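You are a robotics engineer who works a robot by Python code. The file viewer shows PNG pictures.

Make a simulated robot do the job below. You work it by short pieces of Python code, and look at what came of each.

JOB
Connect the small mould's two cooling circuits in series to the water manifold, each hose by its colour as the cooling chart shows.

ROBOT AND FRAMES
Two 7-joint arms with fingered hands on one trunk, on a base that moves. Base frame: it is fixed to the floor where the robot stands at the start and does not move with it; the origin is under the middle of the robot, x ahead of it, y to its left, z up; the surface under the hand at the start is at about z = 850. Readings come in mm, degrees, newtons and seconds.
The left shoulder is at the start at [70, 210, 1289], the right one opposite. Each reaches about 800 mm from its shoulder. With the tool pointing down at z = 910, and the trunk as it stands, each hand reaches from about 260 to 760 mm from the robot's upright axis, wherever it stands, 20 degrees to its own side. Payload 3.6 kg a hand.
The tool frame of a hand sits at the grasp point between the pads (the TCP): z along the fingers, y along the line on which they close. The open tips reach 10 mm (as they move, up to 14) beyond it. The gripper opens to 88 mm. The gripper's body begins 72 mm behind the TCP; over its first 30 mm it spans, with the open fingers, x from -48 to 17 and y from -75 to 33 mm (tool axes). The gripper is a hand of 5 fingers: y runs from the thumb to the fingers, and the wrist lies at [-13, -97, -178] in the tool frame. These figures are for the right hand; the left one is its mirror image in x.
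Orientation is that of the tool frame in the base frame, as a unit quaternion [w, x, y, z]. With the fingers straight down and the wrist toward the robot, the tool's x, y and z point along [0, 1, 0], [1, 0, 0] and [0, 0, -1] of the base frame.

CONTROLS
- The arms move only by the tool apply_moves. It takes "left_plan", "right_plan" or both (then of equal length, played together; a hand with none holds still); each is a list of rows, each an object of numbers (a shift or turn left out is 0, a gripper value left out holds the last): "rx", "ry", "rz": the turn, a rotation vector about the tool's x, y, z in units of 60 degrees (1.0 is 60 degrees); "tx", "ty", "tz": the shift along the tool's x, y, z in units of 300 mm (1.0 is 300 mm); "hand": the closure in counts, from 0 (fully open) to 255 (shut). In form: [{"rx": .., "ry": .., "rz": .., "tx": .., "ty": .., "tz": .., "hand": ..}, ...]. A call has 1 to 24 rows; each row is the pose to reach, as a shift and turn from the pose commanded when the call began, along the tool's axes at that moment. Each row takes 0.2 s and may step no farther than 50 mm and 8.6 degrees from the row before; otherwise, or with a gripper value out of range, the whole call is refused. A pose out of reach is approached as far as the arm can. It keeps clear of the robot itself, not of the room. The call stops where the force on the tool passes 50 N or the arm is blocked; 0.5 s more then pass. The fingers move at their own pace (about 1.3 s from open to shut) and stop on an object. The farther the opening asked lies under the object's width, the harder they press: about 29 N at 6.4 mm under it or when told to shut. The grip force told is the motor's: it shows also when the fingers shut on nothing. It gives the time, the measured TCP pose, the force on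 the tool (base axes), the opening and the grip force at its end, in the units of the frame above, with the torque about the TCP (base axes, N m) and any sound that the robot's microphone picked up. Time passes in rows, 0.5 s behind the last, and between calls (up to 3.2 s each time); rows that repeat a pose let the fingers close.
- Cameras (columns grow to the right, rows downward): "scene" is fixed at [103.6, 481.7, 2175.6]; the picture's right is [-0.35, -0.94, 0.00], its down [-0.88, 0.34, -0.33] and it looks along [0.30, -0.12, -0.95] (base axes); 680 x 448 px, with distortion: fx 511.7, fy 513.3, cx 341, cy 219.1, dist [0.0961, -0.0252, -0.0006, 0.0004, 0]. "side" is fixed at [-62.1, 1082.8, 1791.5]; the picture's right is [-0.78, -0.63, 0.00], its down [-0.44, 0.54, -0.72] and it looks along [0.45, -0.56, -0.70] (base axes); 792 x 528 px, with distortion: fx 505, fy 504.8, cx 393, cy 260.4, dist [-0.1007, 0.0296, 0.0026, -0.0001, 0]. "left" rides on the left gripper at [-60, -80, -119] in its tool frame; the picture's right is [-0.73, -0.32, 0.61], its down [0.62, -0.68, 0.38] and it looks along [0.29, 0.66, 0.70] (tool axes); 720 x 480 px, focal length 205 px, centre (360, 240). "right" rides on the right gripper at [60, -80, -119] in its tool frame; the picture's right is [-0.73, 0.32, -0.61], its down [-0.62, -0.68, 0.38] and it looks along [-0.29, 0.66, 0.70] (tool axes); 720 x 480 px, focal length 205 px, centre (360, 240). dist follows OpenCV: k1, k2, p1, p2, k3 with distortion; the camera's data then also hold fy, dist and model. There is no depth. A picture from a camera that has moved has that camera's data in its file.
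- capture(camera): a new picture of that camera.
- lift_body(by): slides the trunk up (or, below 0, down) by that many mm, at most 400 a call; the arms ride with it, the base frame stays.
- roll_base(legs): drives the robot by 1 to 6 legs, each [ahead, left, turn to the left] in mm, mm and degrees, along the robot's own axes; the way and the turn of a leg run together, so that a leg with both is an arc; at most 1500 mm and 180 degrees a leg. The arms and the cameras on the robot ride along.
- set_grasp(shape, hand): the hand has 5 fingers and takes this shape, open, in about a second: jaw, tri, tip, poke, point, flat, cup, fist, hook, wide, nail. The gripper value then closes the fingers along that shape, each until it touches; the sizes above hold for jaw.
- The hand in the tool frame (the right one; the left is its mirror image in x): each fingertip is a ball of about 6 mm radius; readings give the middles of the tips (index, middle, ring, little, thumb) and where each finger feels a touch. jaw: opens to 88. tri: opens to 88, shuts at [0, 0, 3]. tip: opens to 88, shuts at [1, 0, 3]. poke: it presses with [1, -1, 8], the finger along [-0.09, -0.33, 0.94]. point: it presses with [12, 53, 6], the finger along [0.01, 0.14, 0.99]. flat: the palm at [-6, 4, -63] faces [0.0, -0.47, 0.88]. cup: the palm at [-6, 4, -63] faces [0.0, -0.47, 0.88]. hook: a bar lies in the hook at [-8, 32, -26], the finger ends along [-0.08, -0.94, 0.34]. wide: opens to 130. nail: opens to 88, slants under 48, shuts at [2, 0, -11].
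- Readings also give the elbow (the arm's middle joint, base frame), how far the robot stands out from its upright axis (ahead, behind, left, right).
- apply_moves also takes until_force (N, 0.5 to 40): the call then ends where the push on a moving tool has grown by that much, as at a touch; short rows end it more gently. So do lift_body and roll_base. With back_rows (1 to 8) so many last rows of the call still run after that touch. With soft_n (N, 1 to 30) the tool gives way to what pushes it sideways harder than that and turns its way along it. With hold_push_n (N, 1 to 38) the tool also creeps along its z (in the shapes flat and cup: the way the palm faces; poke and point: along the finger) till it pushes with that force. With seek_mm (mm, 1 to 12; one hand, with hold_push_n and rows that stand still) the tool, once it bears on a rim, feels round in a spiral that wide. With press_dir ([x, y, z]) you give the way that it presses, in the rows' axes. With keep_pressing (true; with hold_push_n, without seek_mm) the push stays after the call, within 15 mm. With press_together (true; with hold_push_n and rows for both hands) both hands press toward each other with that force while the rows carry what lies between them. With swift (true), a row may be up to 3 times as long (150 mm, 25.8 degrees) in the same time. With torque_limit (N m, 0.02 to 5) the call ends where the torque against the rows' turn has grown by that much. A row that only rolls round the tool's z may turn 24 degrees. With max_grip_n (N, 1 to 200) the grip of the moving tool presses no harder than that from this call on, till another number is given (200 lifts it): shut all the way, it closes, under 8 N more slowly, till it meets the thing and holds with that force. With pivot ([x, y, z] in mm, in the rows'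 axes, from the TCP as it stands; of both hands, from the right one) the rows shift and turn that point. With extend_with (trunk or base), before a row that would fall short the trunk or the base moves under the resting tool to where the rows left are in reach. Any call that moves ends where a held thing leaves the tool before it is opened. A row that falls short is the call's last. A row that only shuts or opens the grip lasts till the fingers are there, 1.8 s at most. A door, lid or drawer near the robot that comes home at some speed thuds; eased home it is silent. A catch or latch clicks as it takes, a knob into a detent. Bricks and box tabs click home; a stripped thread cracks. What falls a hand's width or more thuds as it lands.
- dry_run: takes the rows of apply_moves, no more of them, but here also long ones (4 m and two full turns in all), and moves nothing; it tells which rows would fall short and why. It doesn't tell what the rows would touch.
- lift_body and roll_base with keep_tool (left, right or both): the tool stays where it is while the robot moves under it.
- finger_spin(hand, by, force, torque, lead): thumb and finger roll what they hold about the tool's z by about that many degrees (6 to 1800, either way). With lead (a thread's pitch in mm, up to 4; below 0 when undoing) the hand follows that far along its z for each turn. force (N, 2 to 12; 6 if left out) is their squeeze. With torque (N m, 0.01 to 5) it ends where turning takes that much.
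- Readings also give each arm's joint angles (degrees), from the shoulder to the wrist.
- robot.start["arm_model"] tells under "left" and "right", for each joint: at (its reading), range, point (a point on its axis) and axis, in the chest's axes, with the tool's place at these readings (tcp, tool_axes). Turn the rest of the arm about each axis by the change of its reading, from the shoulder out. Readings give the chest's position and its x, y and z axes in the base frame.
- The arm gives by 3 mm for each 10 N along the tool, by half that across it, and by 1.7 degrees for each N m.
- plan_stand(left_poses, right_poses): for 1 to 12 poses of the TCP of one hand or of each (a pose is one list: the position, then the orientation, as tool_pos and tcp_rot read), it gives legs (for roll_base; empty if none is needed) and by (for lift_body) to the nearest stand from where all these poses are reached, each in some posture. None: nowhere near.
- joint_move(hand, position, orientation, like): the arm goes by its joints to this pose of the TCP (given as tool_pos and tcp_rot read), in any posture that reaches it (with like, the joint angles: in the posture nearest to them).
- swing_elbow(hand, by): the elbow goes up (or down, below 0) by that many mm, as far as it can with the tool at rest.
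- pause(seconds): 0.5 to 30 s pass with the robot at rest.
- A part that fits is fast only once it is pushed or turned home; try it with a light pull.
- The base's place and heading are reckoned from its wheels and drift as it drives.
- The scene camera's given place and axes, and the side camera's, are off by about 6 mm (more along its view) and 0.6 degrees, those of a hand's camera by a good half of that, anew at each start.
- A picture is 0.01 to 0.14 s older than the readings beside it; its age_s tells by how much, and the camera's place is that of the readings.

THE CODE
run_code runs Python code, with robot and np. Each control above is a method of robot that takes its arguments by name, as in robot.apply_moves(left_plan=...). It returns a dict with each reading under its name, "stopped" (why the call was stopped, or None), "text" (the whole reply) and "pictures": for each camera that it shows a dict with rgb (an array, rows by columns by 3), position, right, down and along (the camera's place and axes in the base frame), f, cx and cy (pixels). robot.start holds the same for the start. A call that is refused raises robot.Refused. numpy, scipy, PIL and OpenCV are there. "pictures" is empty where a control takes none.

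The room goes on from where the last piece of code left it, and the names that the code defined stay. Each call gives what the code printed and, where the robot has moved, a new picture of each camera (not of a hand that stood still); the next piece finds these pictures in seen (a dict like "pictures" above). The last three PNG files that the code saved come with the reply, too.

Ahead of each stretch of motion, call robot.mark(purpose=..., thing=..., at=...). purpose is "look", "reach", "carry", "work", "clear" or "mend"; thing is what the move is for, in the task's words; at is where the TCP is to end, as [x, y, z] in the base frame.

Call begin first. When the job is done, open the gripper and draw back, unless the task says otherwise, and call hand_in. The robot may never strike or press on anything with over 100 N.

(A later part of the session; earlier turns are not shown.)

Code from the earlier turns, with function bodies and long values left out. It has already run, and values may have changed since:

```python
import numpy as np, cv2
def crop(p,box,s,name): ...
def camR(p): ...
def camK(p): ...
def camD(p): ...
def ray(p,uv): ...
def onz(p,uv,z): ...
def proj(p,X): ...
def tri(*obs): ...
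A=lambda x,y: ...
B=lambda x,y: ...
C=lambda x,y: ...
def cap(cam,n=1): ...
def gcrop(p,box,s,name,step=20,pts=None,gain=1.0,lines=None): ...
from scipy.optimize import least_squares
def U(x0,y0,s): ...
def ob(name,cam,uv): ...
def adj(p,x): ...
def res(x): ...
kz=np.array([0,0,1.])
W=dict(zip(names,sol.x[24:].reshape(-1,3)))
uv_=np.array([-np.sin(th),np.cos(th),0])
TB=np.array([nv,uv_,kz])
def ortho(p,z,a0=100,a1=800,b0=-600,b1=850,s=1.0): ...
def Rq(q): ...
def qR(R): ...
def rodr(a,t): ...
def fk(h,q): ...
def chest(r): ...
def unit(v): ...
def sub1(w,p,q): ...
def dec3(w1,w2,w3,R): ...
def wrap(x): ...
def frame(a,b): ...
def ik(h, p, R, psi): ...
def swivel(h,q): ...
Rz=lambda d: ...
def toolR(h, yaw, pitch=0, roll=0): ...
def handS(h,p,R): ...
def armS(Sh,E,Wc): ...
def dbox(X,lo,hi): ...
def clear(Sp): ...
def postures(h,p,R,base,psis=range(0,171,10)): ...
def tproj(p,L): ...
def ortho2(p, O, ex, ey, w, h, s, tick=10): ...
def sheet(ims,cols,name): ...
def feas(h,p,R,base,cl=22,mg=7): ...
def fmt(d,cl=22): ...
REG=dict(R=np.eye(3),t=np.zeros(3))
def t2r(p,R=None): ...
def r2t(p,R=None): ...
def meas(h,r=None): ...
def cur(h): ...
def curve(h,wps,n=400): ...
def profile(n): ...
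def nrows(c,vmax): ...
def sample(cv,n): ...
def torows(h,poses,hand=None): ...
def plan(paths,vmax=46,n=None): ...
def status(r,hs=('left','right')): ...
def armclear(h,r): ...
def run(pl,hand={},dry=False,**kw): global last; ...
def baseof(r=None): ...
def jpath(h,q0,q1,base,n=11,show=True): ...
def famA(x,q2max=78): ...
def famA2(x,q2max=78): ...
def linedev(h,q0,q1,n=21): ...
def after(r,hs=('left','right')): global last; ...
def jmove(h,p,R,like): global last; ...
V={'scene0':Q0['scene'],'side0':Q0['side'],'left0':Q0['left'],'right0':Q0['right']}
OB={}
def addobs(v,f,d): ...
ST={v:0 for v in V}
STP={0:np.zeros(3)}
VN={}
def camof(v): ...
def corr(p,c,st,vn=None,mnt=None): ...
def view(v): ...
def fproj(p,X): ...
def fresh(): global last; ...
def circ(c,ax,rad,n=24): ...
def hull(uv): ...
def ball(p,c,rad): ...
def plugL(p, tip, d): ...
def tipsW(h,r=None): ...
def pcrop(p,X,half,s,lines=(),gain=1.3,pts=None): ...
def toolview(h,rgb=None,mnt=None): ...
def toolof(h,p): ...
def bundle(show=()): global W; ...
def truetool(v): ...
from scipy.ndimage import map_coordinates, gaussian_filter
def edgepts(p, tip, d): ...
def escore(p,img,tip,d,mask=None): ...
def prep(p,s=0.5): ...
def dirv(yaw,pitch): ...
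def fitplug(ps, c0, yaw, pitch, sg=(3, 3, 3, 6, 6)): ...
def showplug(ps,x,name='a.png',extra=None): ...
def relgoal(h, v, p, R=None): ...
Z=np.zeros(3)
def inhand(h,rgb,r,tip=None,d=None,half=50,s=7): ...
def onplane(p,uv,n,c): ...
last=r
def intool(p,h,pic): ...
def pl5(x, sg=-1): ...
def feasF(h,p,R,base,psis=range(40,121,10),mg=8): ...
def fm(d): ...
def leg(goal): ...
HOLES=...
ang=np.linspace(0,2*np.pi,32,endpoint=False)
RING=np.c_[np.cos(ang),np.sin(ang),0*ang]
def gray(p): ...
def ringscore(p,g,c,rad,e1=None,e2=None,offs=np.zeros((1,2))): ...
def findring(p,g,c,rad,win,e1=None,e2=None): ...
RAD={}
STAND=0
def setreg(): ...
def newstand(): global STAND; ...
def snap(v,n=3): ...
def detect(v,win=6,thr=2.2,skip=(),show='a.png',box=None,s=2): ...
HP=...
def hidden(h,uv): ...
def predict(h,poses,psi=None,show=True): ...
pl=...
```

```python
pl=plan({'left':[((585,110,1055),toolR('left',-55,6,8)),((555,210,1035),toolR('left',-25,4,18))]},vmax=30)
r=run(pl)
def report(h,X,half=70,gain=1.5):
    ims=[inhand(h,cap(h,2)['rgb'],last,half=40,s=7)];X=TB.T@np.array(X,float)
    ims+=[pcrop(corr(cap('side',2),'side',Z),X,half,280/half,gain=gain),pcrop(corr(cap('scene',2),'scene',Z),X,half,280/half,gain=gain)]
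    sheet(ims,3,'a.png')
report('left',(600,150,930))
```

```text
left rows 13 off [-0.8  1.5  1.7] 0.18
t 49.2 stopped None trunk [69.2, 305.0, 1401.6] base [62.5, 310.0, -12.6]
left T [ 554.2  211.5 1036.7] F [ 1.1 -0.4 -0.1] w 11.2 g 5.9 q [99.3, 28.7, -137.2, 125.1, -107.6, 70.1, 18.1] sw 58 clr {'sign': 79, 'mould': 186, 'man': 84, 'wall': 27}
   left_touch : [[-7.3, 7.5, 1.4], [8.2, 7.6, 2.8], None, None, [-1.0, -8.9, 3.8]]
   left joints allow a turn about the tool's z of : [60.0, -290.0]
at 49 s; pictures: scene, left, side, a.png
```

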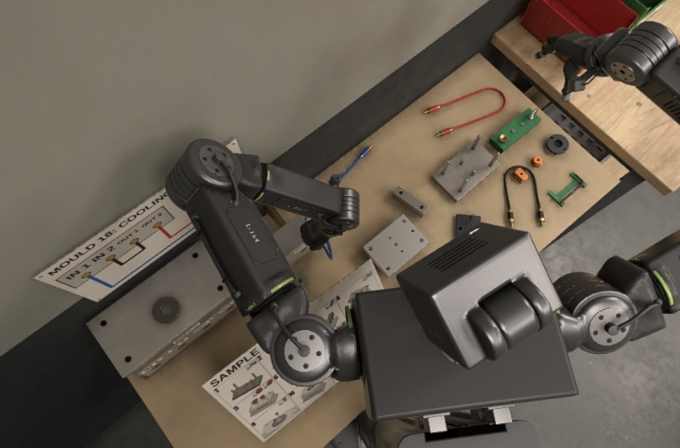

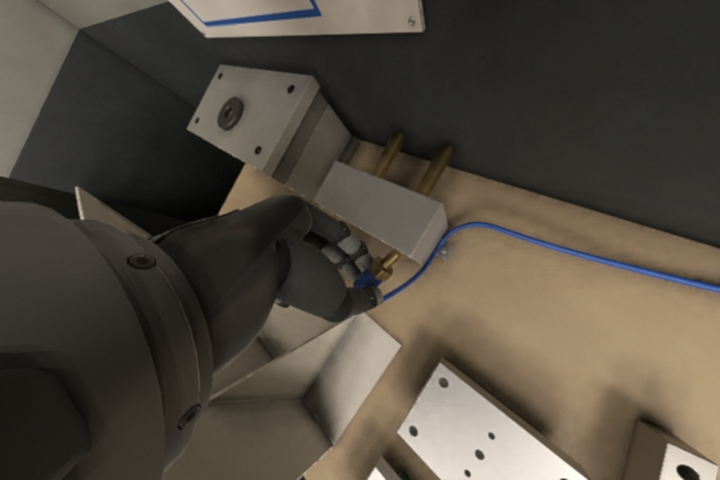

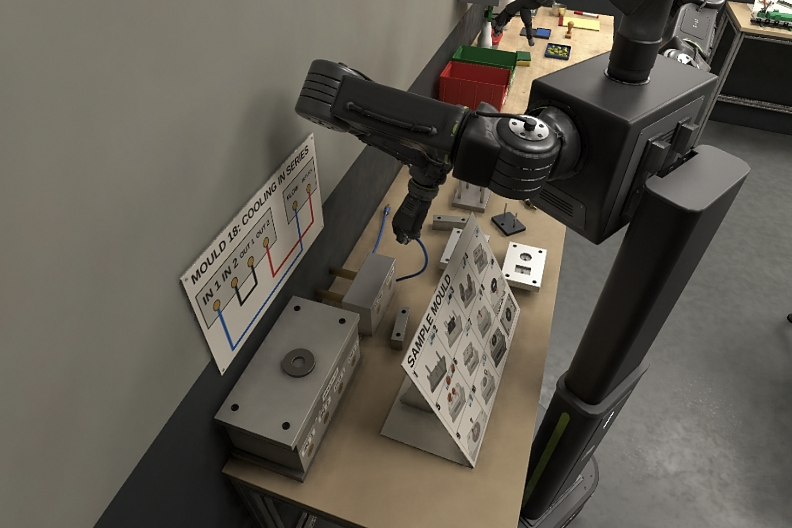

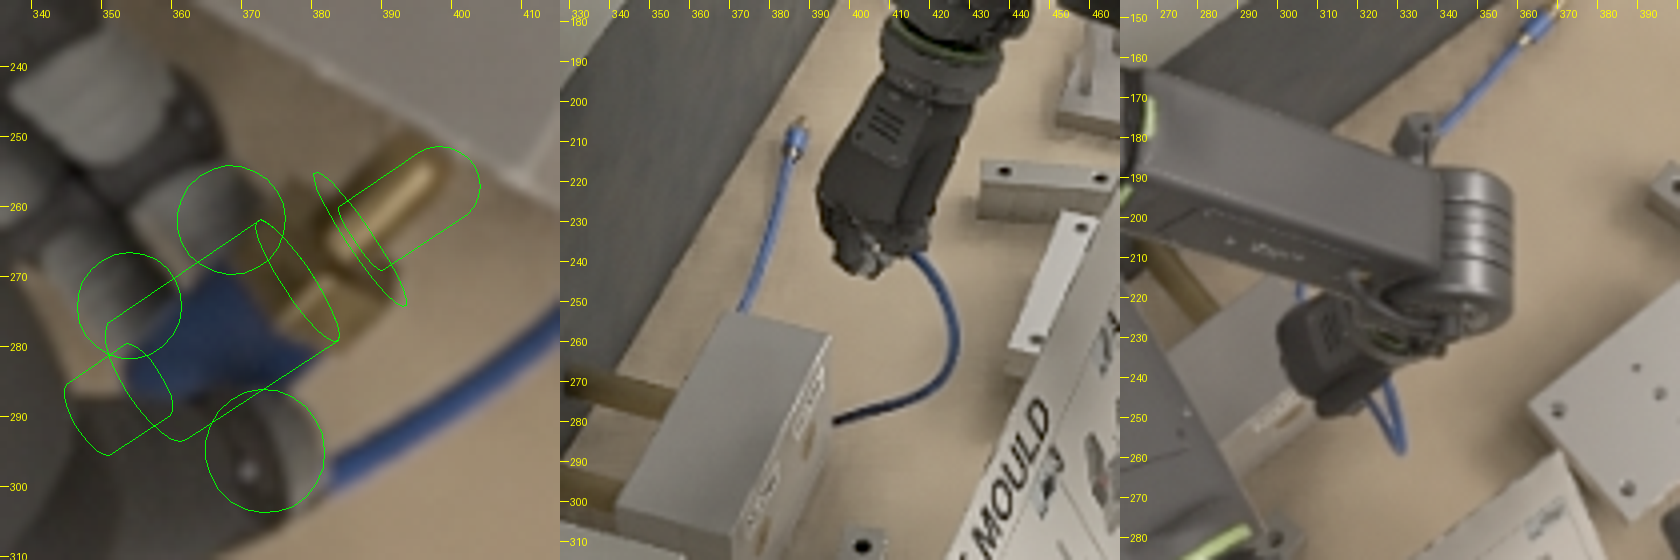

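```python
snap('left5');detect('left5',show='b.png')
pl=plan({'left':[((540,310,1000),toolR('left',-4,0,24)),((536,337,945),toolR('left',0,-2,24))]},vmax=28)
r=run(pl)
snap('left6');detect('left6',show='c.png')
report('left',(580,250,930))
```

```text
hd [0.1 2.3] 9.0; he [-0.   2.1] 9.1; hf [-0.1  2.2] 9.6; hg [-0.6  3.5] 8.9; hh [0.2 1.7] 7.5; b21 [-0.5  1.2] 7.6; hole_bl [0.3 0.5] 6.0; hole_fl [-0.3 -0.1] 6.3; hole_br [-0.   1.1] 6.3; hole_fr [-0.2  0.6] 6.5; 
left rows 9 off [-0.8  1.6  2.4] 0.34
t 52.0 stopped None trunk [67.6, 306.7, 1403.1] base [62.5, 310.0, -12.6]
left T [535.2 338.6 947.4] F [-0.1 -0.2  0.1] w 12.1 g 5.7 q [73.0, 59.3, -129.7, 124.8, -127.4, 66.0, 21.3] sw 65 clr {'sign': 55, 'mould': 62, 'man': 36, 'wall': 61}
   left_touch : [[-6.5, 6.7, 1.3], [8.4, 6.7, 2.7], None, None, [-0.5, -8.6, 3.2]]
   left joints allow a turn about the tool's z of : [40.0, -280.0]
bar2 [-1.5  1.3] 6.3; hole_fr [-3.3  1. ] 5.7;
at 52 s; pictures: scene, left, side, b.png, c.png, a.png
```

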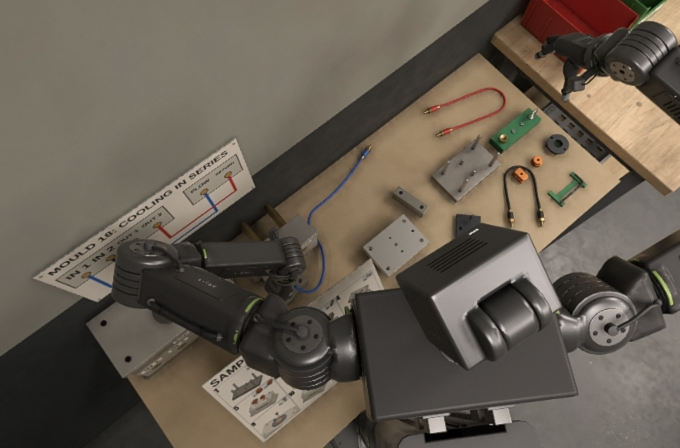

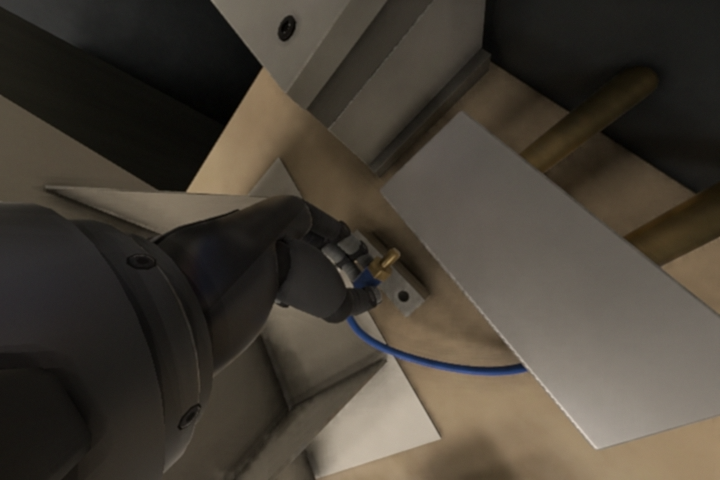

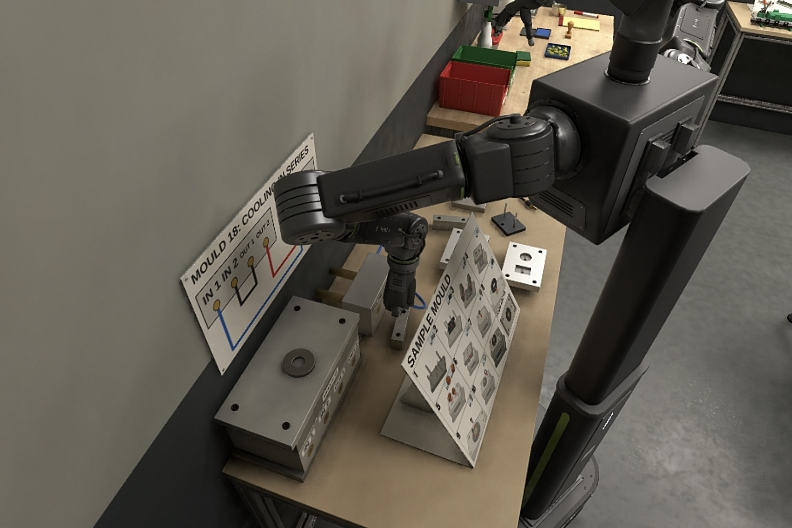

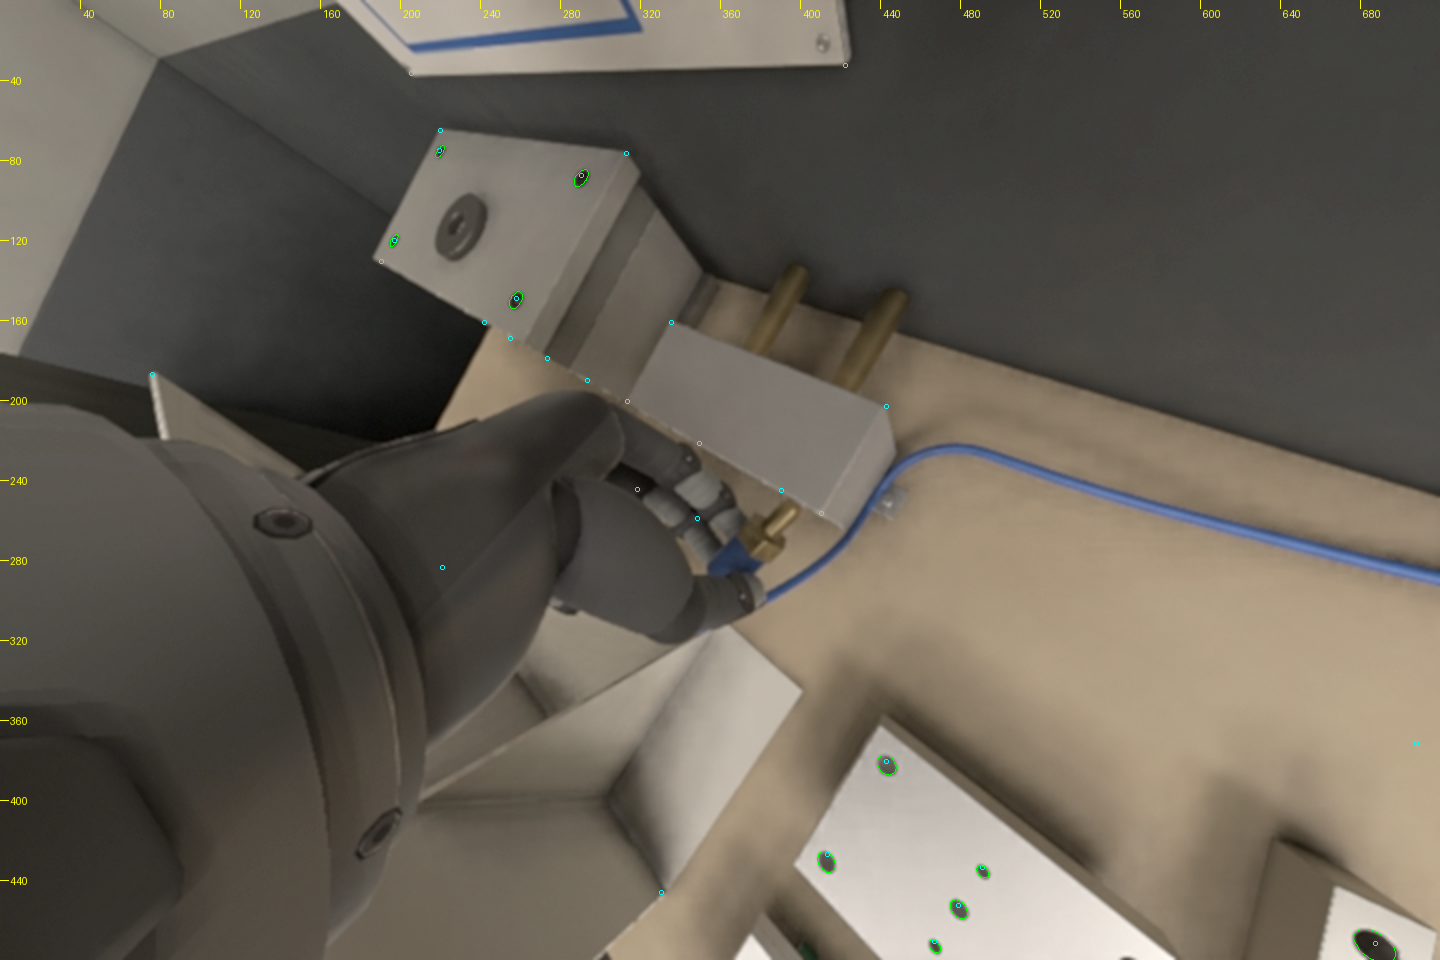

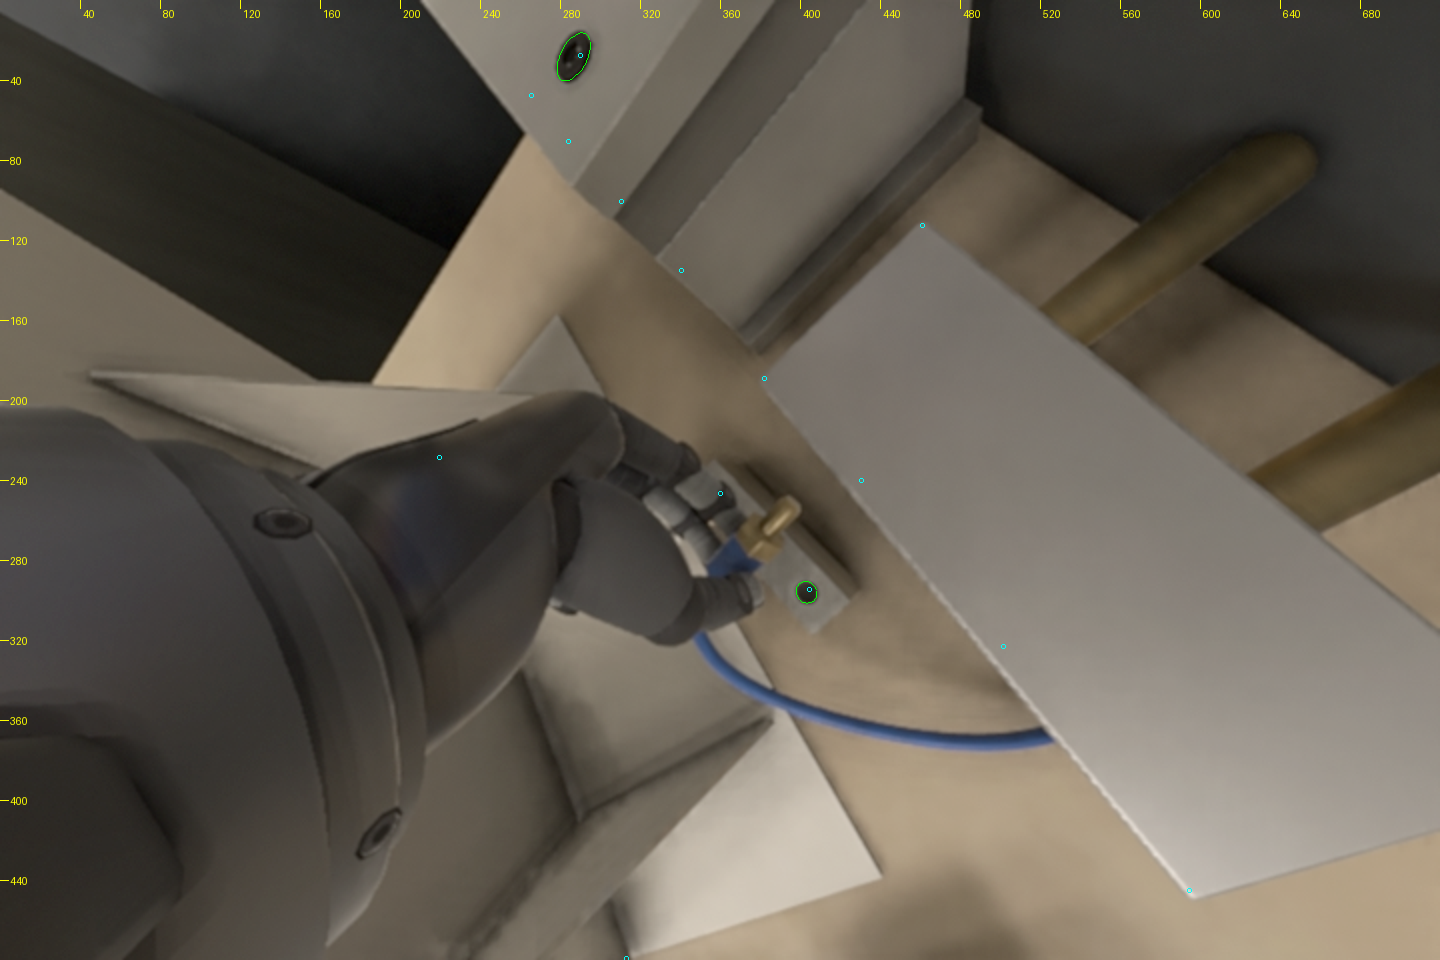

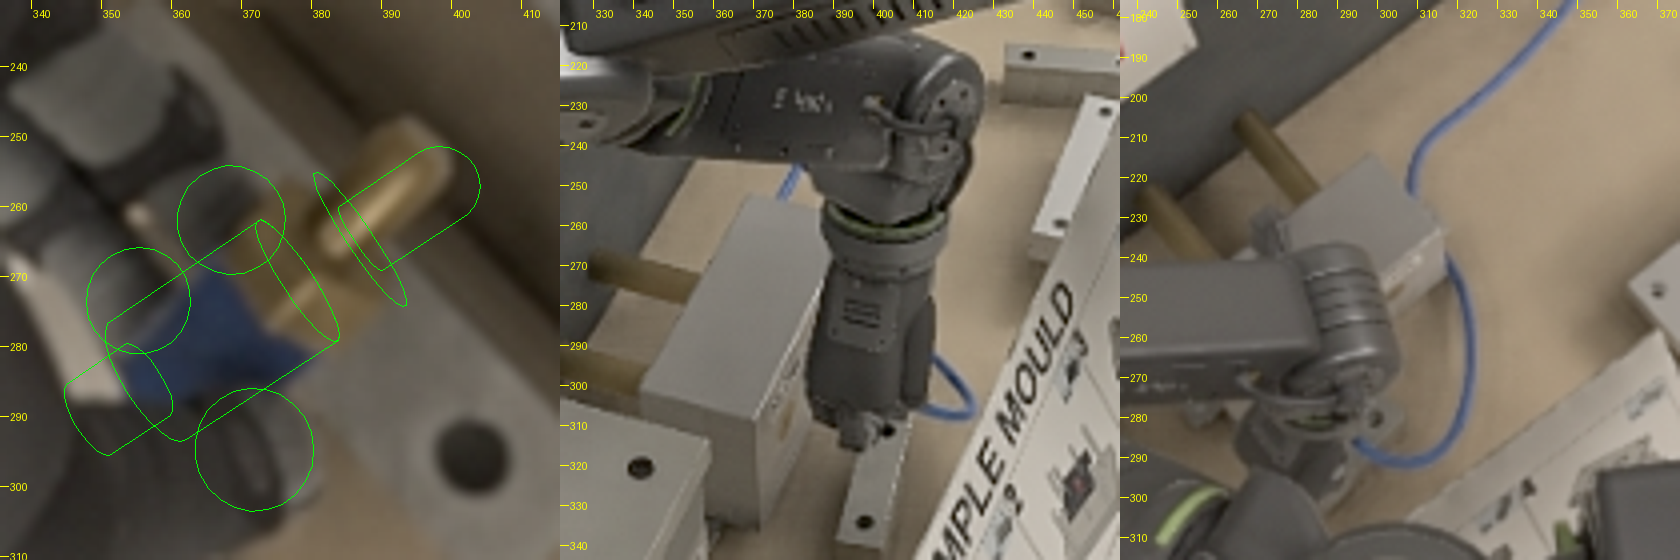

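```python
ims=[]
for v in ('left6','left5'):
    for k in ('man_fl','man_bl','man_fr','man_br'):
        p=view(v);uv=fproj(p,W[k][None])[0]
        if 10<uv[0]<710: ims.append(pcrop(p,W[k],14,14,pts=[uv],gain=1.6))
sheet(ims,4,'b.png')
tv=toolview('left',V['left6']['rgb']);ft=np.array(last['left_fingertips']);print(ft)
ims=[]
for x in ([33,-1,2.5,0,-8],[33,-1,2.5,3,-3],[33,-1,2.5,-3,-13]):
    tip,d=pl5(x);ims+=[pcrop(tv,np.array([-12,0,3.]),32,9,plugL(tv,tip,d)+[ball(tv,t,6) for t in ft[[0,1]]],gain=2.0)]
sheet(ims,3,'a.png')
```

```text
[[ -7.7  11.    3. ]
 [  7.4  11.    4. ]
 [ 20.4  -3.9 -55.1]
 [ 31.3  -5.2 -58.9]
 [  0.3 -13.7   2.5]]
at 52 s; pictures: b.png, a.png
```

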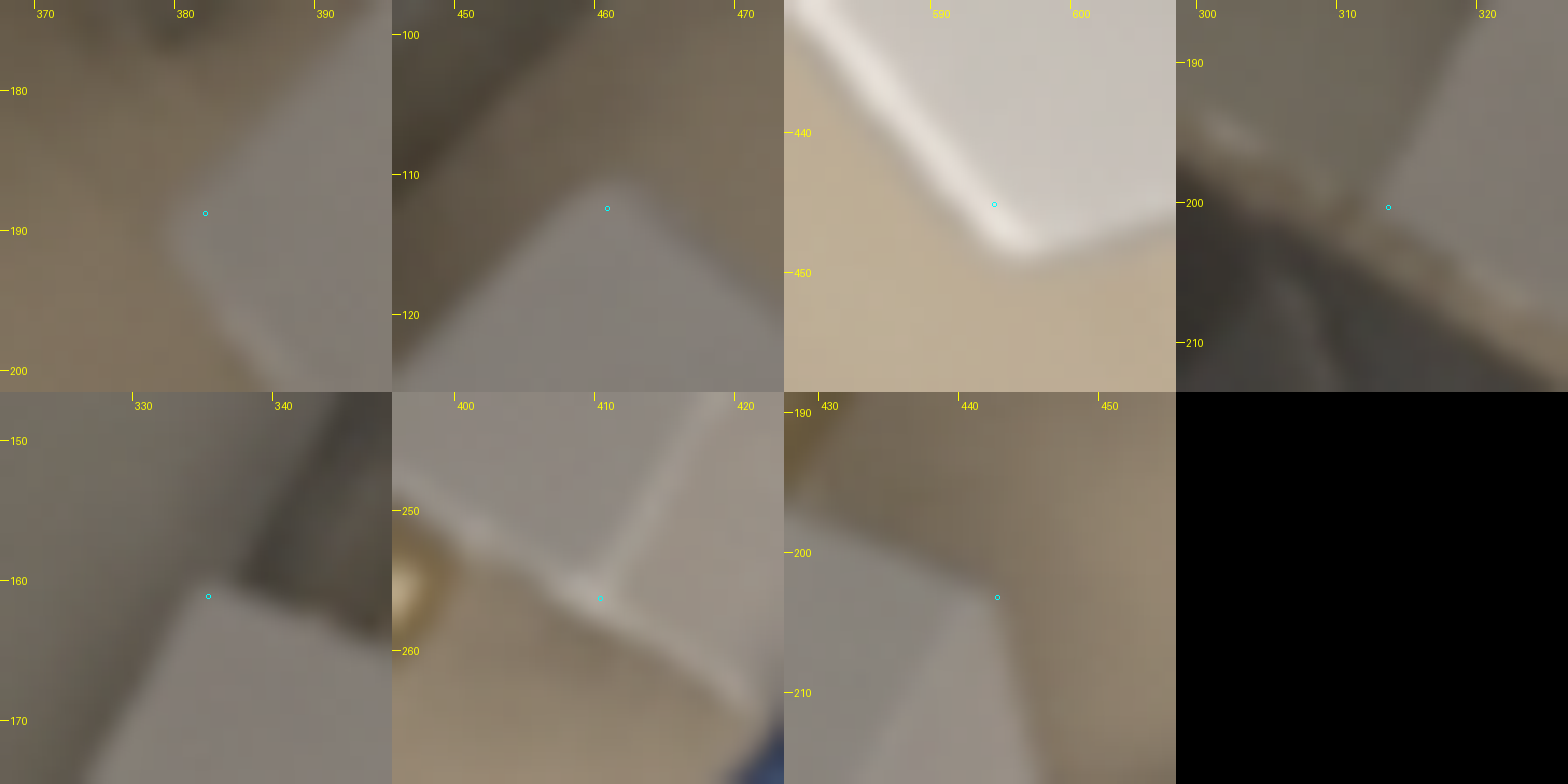

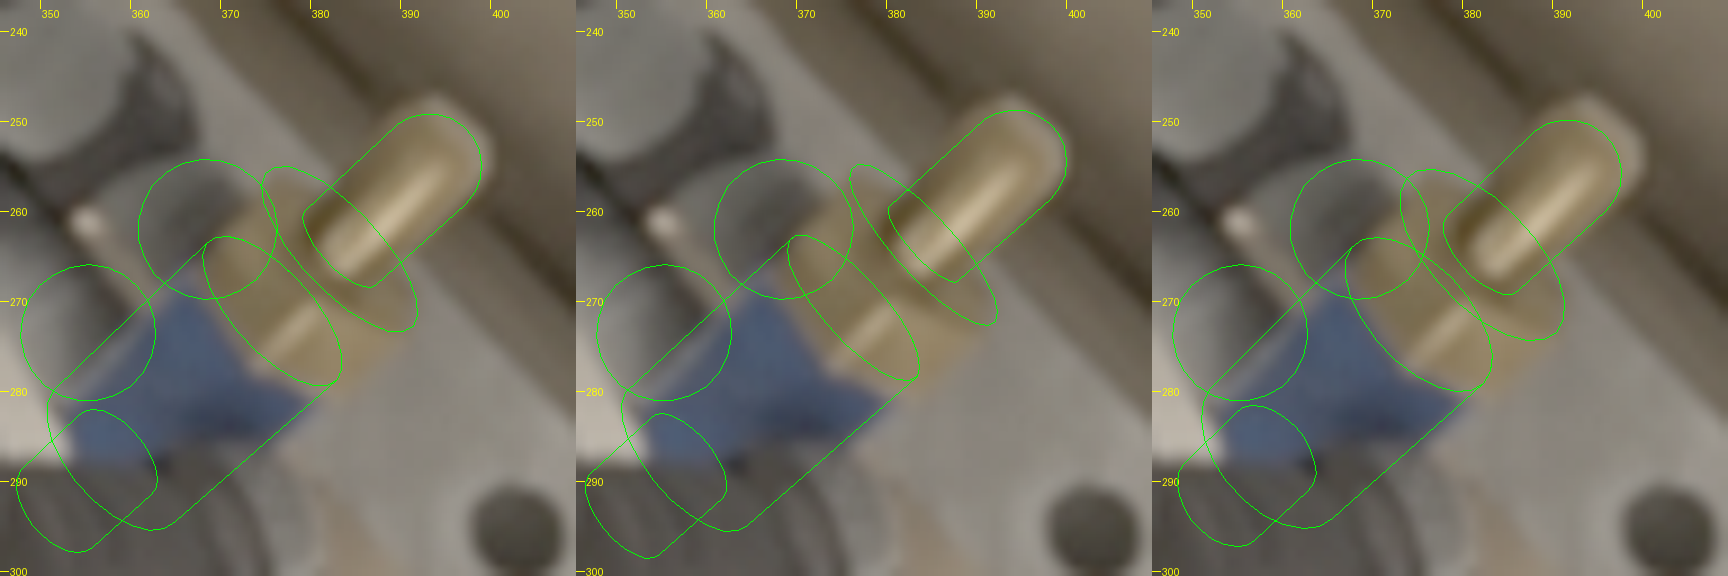

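```python
for k,uv in dict(man_fl=(378.7,189.3),man_bl=(461.2,109.9),man_fr=(595.6,449.4)).items(): OB[k]['left6']=uv
for k,uv in dict(man_fl=(311.8,199.8),man_bl=(334.5,159.4),man_fr=(410.3,256.6),man_br=(442,202.8)).items(): OB[k]['left5']=uv
OB['mtop_fl'].pop('scene0',None)
bundle(('m1','m2','man','p','hole','bar'));setreg()
print(truetool('left6')[0],r2t(*meas('left'))[0],VN['left6'][:3],np.degrees(VN['left6'][3:]))
# faces, seen square on
ims=[]
for v in ('left1','left0','side0','scene0'):
    ims.append(ortho2(view(v),TB.T@np.array([585.3,297,900]),-uv_,kz,95,60,4))
sheet(ims,2,'a.png')
```

```text
cost 59.5 {'scene': ([7.5, -1.7, -0.2], [0.14, -0.06, 0.55]), 'side': ([-1.7, 1.7, 2.0], [-0.12, -0.22, -0.05]), 'left': ([0.6, 1.0, 0.2], [-0.24, 0.18, 0.2]), 'right': ([-0.6, -0.4, -2.0], [-0.04, 0.24, -0.1])} {0: [0.0, 0.0, 0.0], 1: [-0.84, 2.07, -0.21]}
hole_bl [ 710.8  712.4 1004.7] 4 scene0 0.3
hole_fl [ 610.8  712.5 1004.6] 3 left5 0.2
hole_br [ 710.6  472.4 1004.4] 4 left0 0.3
hole_fr [ 610.3  472.2 1004.6] 5 scene0 0.3
p1 [584.5 698.6 900.5] 2 scene0 0.0
p2 [583.5 629.1 904. ] 2 scene0 0.3
p3 [584.3 557.7 901.9] 3 scene0 0.3
p4 [584.7 487.4 902. ] 3 scene0 0.2
m1 [585.1 337.1 901.7] 4 scene0 0.7
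m2 [585.2 257.5 900.9] 4 left0 0.3
man_fl [585.8 381.9 950.2] 5 left0 1.1
man_fr [585.4 212.2 949.5] 6 scene0 0.5
man_bl [654.3 381.8 949.9] 4 side0 1.0
man_br [654.6 213.1 945.6] 4 scene0 0.8
bar1 [522.4 380.7 886.1] 5 left0 0.3
bar2 [531.8 313.3 886.2] 6 left4 0.2
[535.6 339.6 946.9] [535.4 338.7 947.4] [ 0.4  0.1 -0.8] [-0. -0. -0.]
at 52 s; pictures: a.png
```

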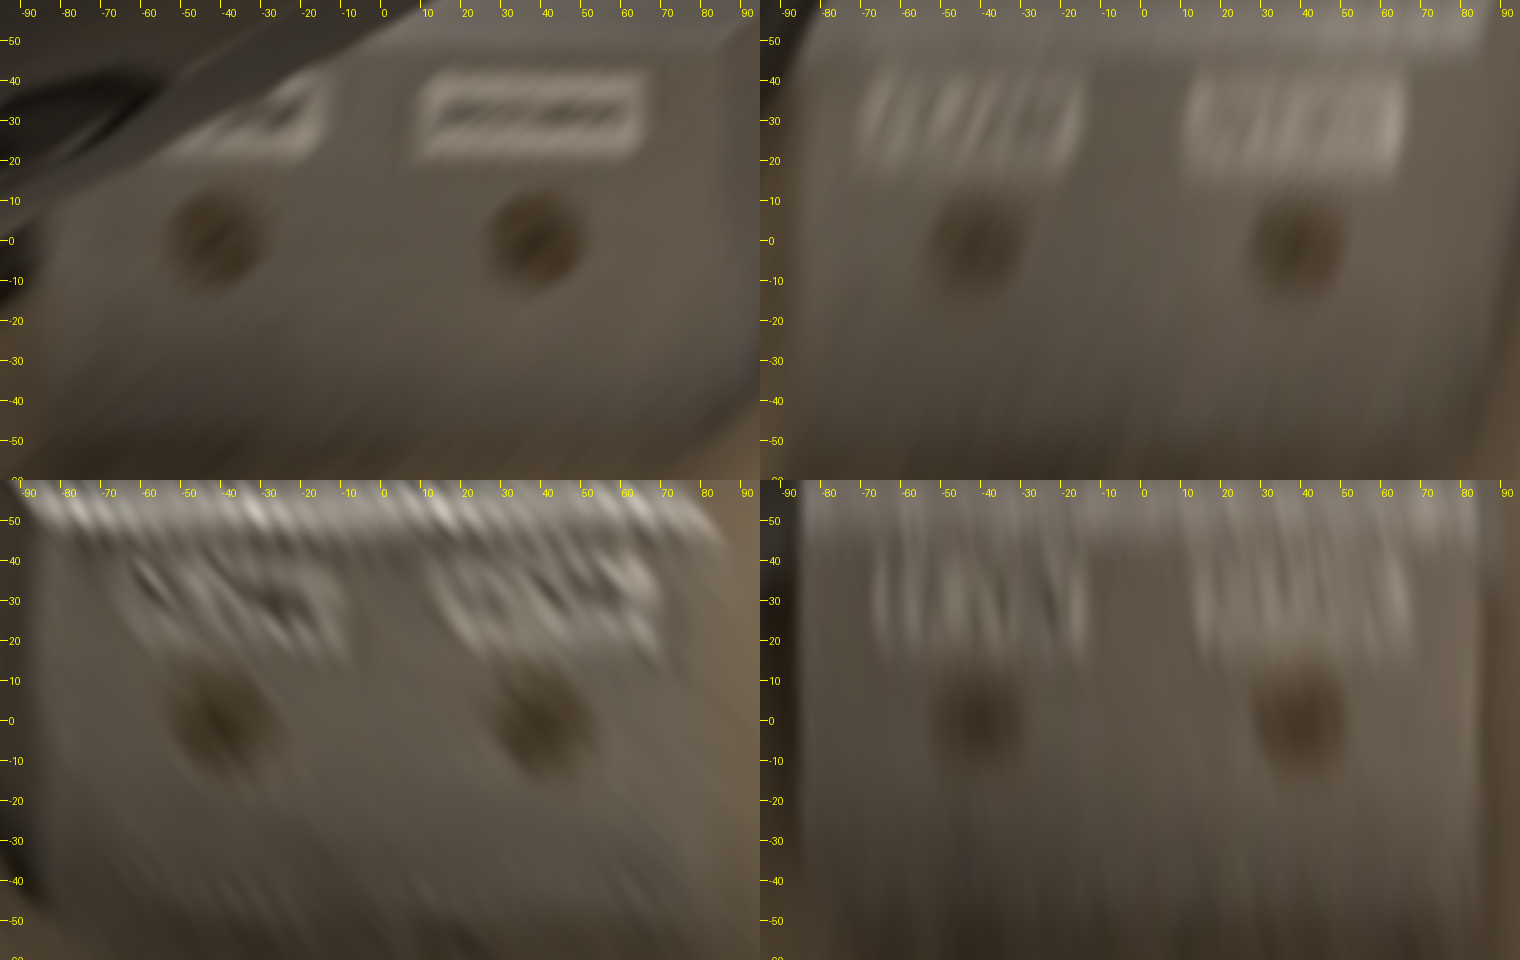

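```python
FACE=585.2;PZ=900.4
PB={'IN1':698.2,'IN2':628.0,'OUT1':557.6,'OUT2':487.4,'FLOW':337.2,'RET':257.2}
def poseFor(h,x,port,gap,roll,pitch=None,yaw=None,dz=0,db=0):
    tip,d=pl5(x,-1 if h=='left' else 1)
    if pitch is None or yaw is None:
        s=least_squares(lambda u:(toolR(h,u[0] if yaw is None else yaw,u[1] if pitch is None else pitch,roll)@d)[1:],[0.,0.]).x
        yaw=s[0] if yaw is None else yaw;pitch=s[1] if pitch is None else pitch
    R=toolR(h,yaw,pitch,roll);print('yaw',round(yaw,1),'pitch',round(pitch,1),'plug dir',(R@d).round(3).tolist())
    return np.array([FACE-gap,PB[port]+db,PZ+dz])-R@tip,R
xin=[34,-1.2,2.5,1.5,-7]
tg=poseFor('left',xin,'FLOW',6,20)
g=relgoal('left','left6',*tg);print(tg[0],g[0])
robot.mark(purpose='carry',thing='blue hose plug to FLOW',at=[float(v) for v in t2r(g[0])])
pl=plan({'left':[(g[0]+[-3,0,12],g[1]),g]},vmax=14)
r=run(pl)
snap('left7');detect('left7',show='c.png')
tv=toolview('left',V['left7']['rgb']);ft=np.array(last['left_fingertips']);print(ft)
tip,d=pl5(xin)
ims=[pcrop(tv,np.array([-12,0,3.]),32,9,plugL(tv,tip,d)+[ball(tv,t,6) for t in ft[[0,1]]],gain=2.0)]
ims.append(pcrop(corr(cap('side',3),'side',Z),TB.T@np.array([570,337,900]),20,14,gain=2))
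ims.append(pcrop(corr(cap('scene',3),'scene',Z),TB.T@np.array([570,337,900]),20,14,gain=2))
sheet(ims,3,'a.png')
```

```text
yaw -1.6 pitch -6.5 plug dir [1.0, 0.0, -0.0]
[545.5 339.2 902.3] [546.2 336.7 900.4]
left rows 6 off [-0.9  0.7  0.5] 0.4
t 53.7 stopped None trunk [67.7, 306.7, 1402.6] base [62.5, 310.0, -12.6]
left T [545.3 337.5 900.9] F [-0.1 -0.3  0.4] w 12.2 g 6.0 q [66.5, 53.4, -126.2, 112.7, -122.0, 64.1, 12.1] sw 64 clr {'sign': 71, 'mould': 59, 'man': 15, 'wall': 57}
   left_touch : [[-6.9, 7.5, 2.0], [7.9, 7.0, 3.7], None, None, [-0.2, -8.5, 3.1]]
   left joints allow a turn about the tool's z of : [40.0, -210.0]

[[ -7.7  11.    3. ]
 [  7.4  11.    4. ]
 [ 20.4  -3.9 -55.1]
 [ 31.3  -5.2 -58.9]
 [  0.3 -13.7   2.5]]
at 54 s; pictures: scene, left, side, c.png, a.png
```

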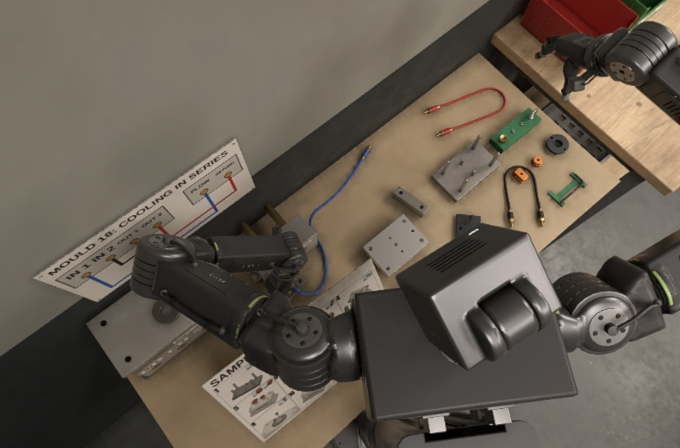

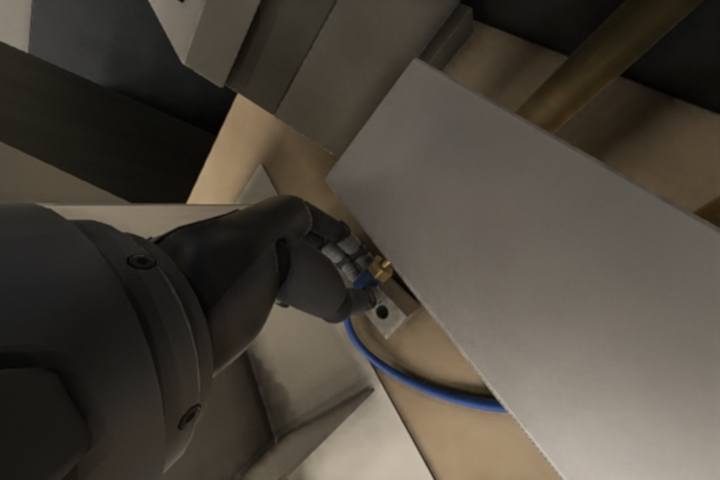

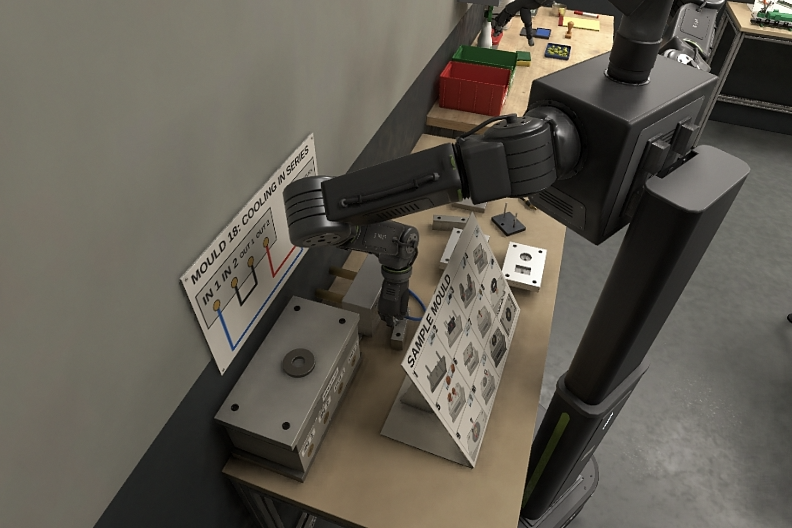

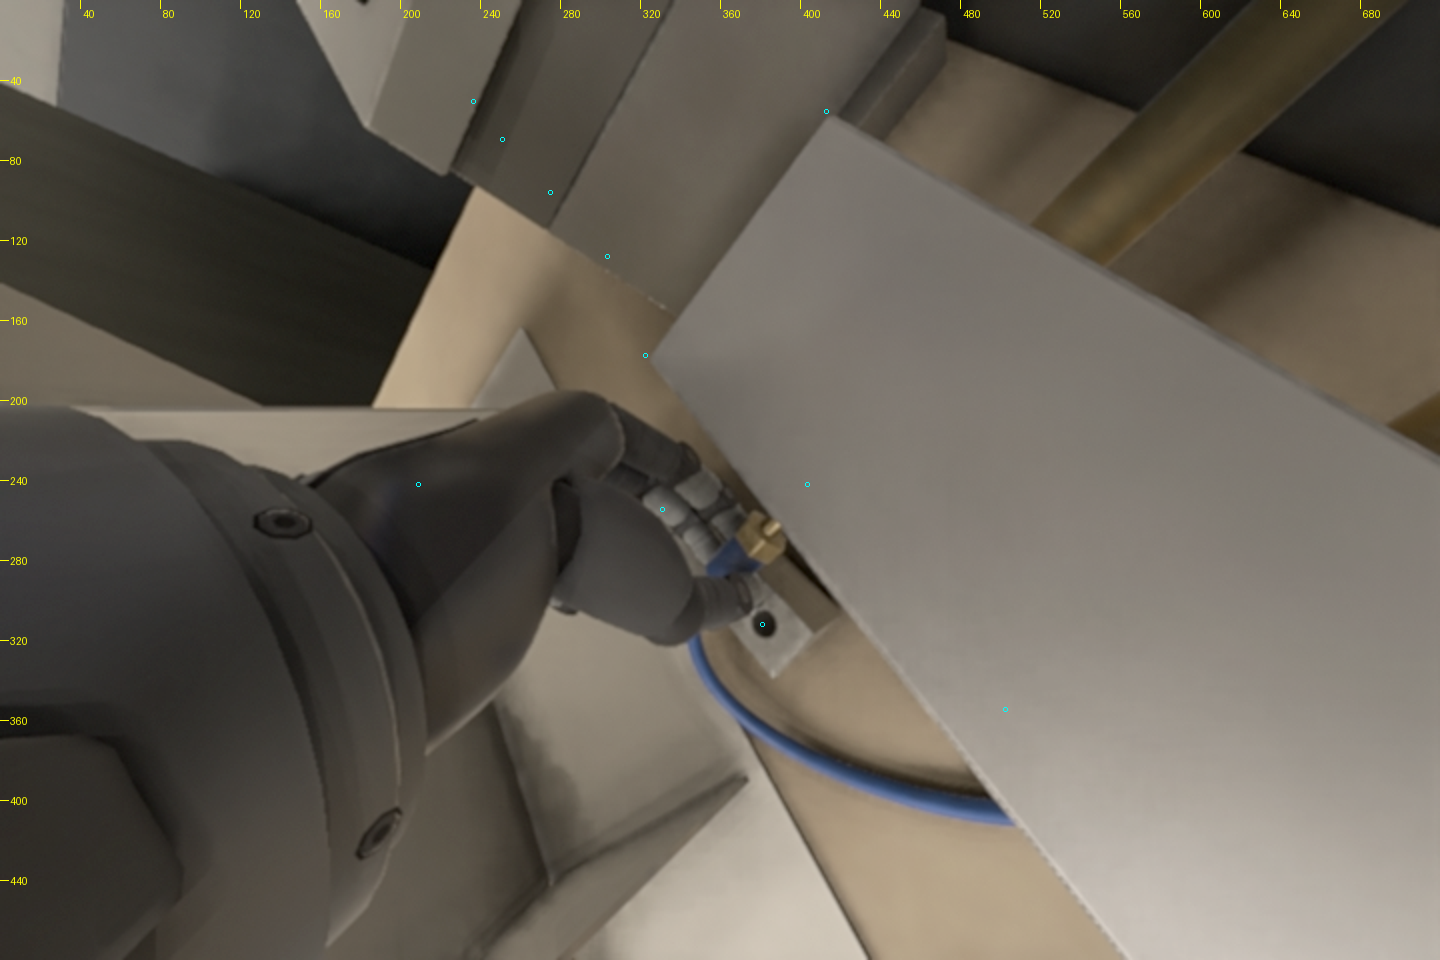

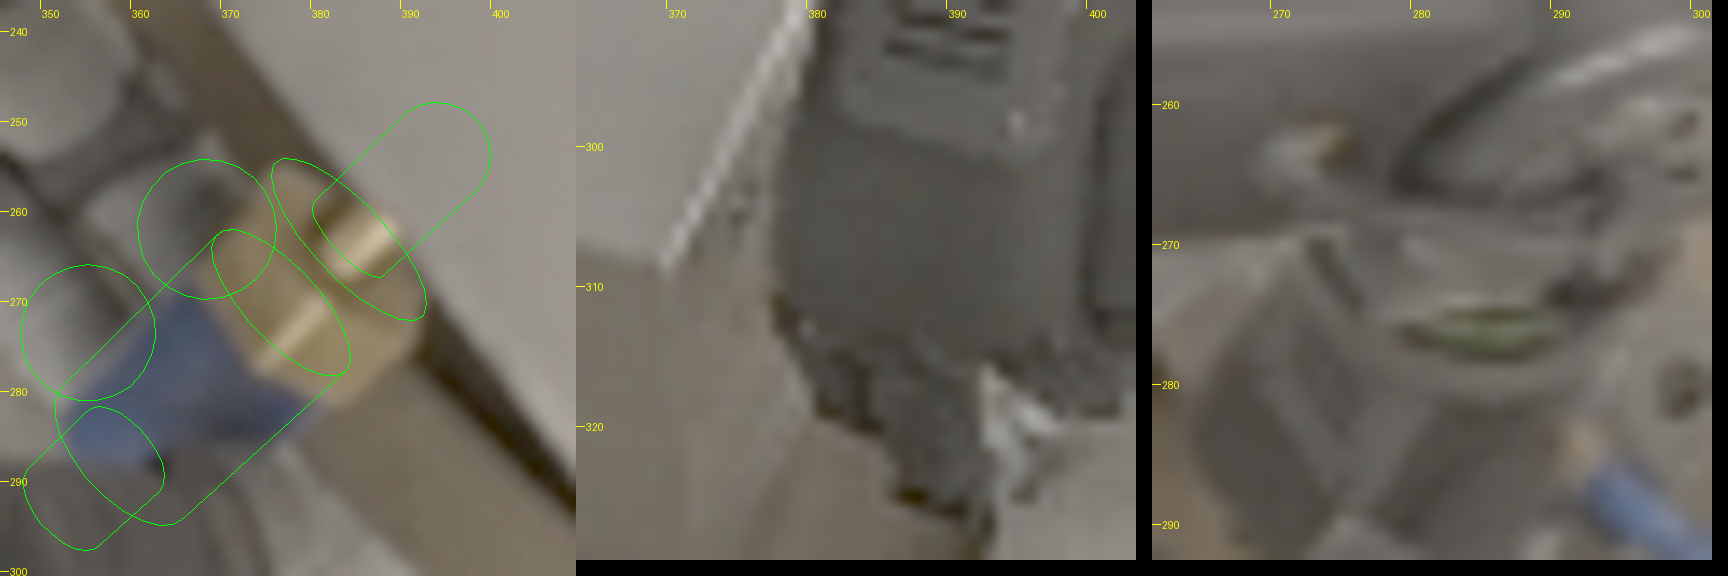

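```python
HP=np.array([(0,200),(130,222),(300,192),(360,222),(378,265),(380,300),(345,325),(275,308),(255,345),(212,375),(205,430),(165,480),(0,480)],np.float32)
detect('left7',show=None)
p=view('left7')
sheet([pcrop(p,W[k],14,14,pts=[fproj(p,W[k][None])[0]],gain=1.8) for k in('man_fl','man_bl','bar2')],3,'a.png')
```

```text
bar2 [ 0.7 -0.1] 6.6;
at 54 s; pictures: a.png
```

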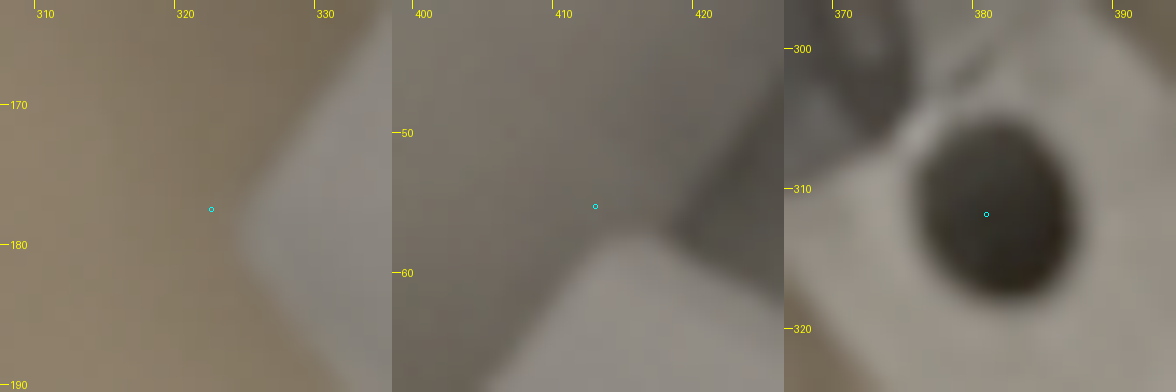

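```python
OB['man_fl']['left7']=(323.8,179.5);OB['man_bl']['left7']=(415.2,56.2)
def fitview(v,sp=1.5,sr=0.15):
    ks=[k for k in OB if v in OB[k] and k in W];X=np.array([W[k] for k in ks]);uv=np.array([OB[k][v] for k in ks])
    f=lambda x:np.r_[((fproj(corr(V[v],camof(v),STP[ST[v]],x),X)-uv)/0.6).ravel(),x[:3]/sp,np.degrees(x[3:])/sr]
    s=least_squares(f,np.zeros(6),x_scale=[1,1,1,.003,.003,.003]);VN[v]=s.x;print(v,'shift',TB@s.x[:3],'res',np.abs(s.fun[:-6]).max().round(1)*.6,'tool',truetool(v)[0])
fitview('left7')
pt,Rt=truetool('left7');tip,d=pl5(xin);print('tip',pt+Rt@tip,(Rt@d).round(3).tolist())
err=np.array([0,PB['FLOW'],PZ])-(pt+Rt@tip);gap=FACE+err[0];err[0]=0;print(err,gap)
p,R=cur('left');p=p+err
robot.mark(purpose='work',thing='blue hose plug into FLOW',at=[float(v) for v in t2r(p+[gap+14,0,0])])
r=run({'left':[(p+[s,0,0],R) for s in (2,4,6,8,10,12,14)]},until_force=2.5)
print(r['left_fingertips'])
snap('left8',2)
tv=toolview('left',V['left8']['rgb']);ft=np.array(last['left_fingertips'])
pcrop(tv,np.array([-12,0,3.]),45,9,plugL(tv,tip,d)+[ball(tv,t,6) for t in ft[[0,1]]],gain=2.0).save('a.png')
```

```text
left7 shift [0.1 1.  0.5] res 0.96 tool [544.5 339.  902. ]
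tip [578.2 337.  900.2] [1.0, 0.002, 0.002]
[0.  0.2 0.2] 7.046348421966172
left rows 7 off [-3.9  1.8  0.8] 0.4
t 55.8 stopped stopped in row 7 (left hand): the force on the tool changed by as much as was asked; the commanded pose now lies on the row's line, as far along as the tool got trunk [67.8, 306.7, 1402.6] base [62.5, 310.0, -12.6]
left T [556.3 338.7 901.4] F [-0.4 -0.9 -0.1] w 12.1 g 6.0 q [67.1, 53.9, -125.8, 111.3, -120.6, 63.7, 9.7] sw 63 clr {'sign': 82, 'mould': 54, 'man': 4, 'wall': 57}
   left_touch : [[-6.3, 6.9, 3.2], [8.4, 7.4, 3.0], None, None, [-0.2, -8.8, 2.5]]
   left joints allow a turn about the tool's z of : [40.0, -210.0]
   stopped in row 7 (left hand) : the force on the tool changed by as much as was asked; the commanded pose now lies on the row's line, as far along as the tool got
[[-7.7, 11.0, 3.0], [7.7, 10.6, 3.8], [20.4, -3.9, -55.1], [31.3, -5.2, -58.9], [0.3, -13.7, 2.5]]
at 56 s; pictures: scene, left, side, a.png
```

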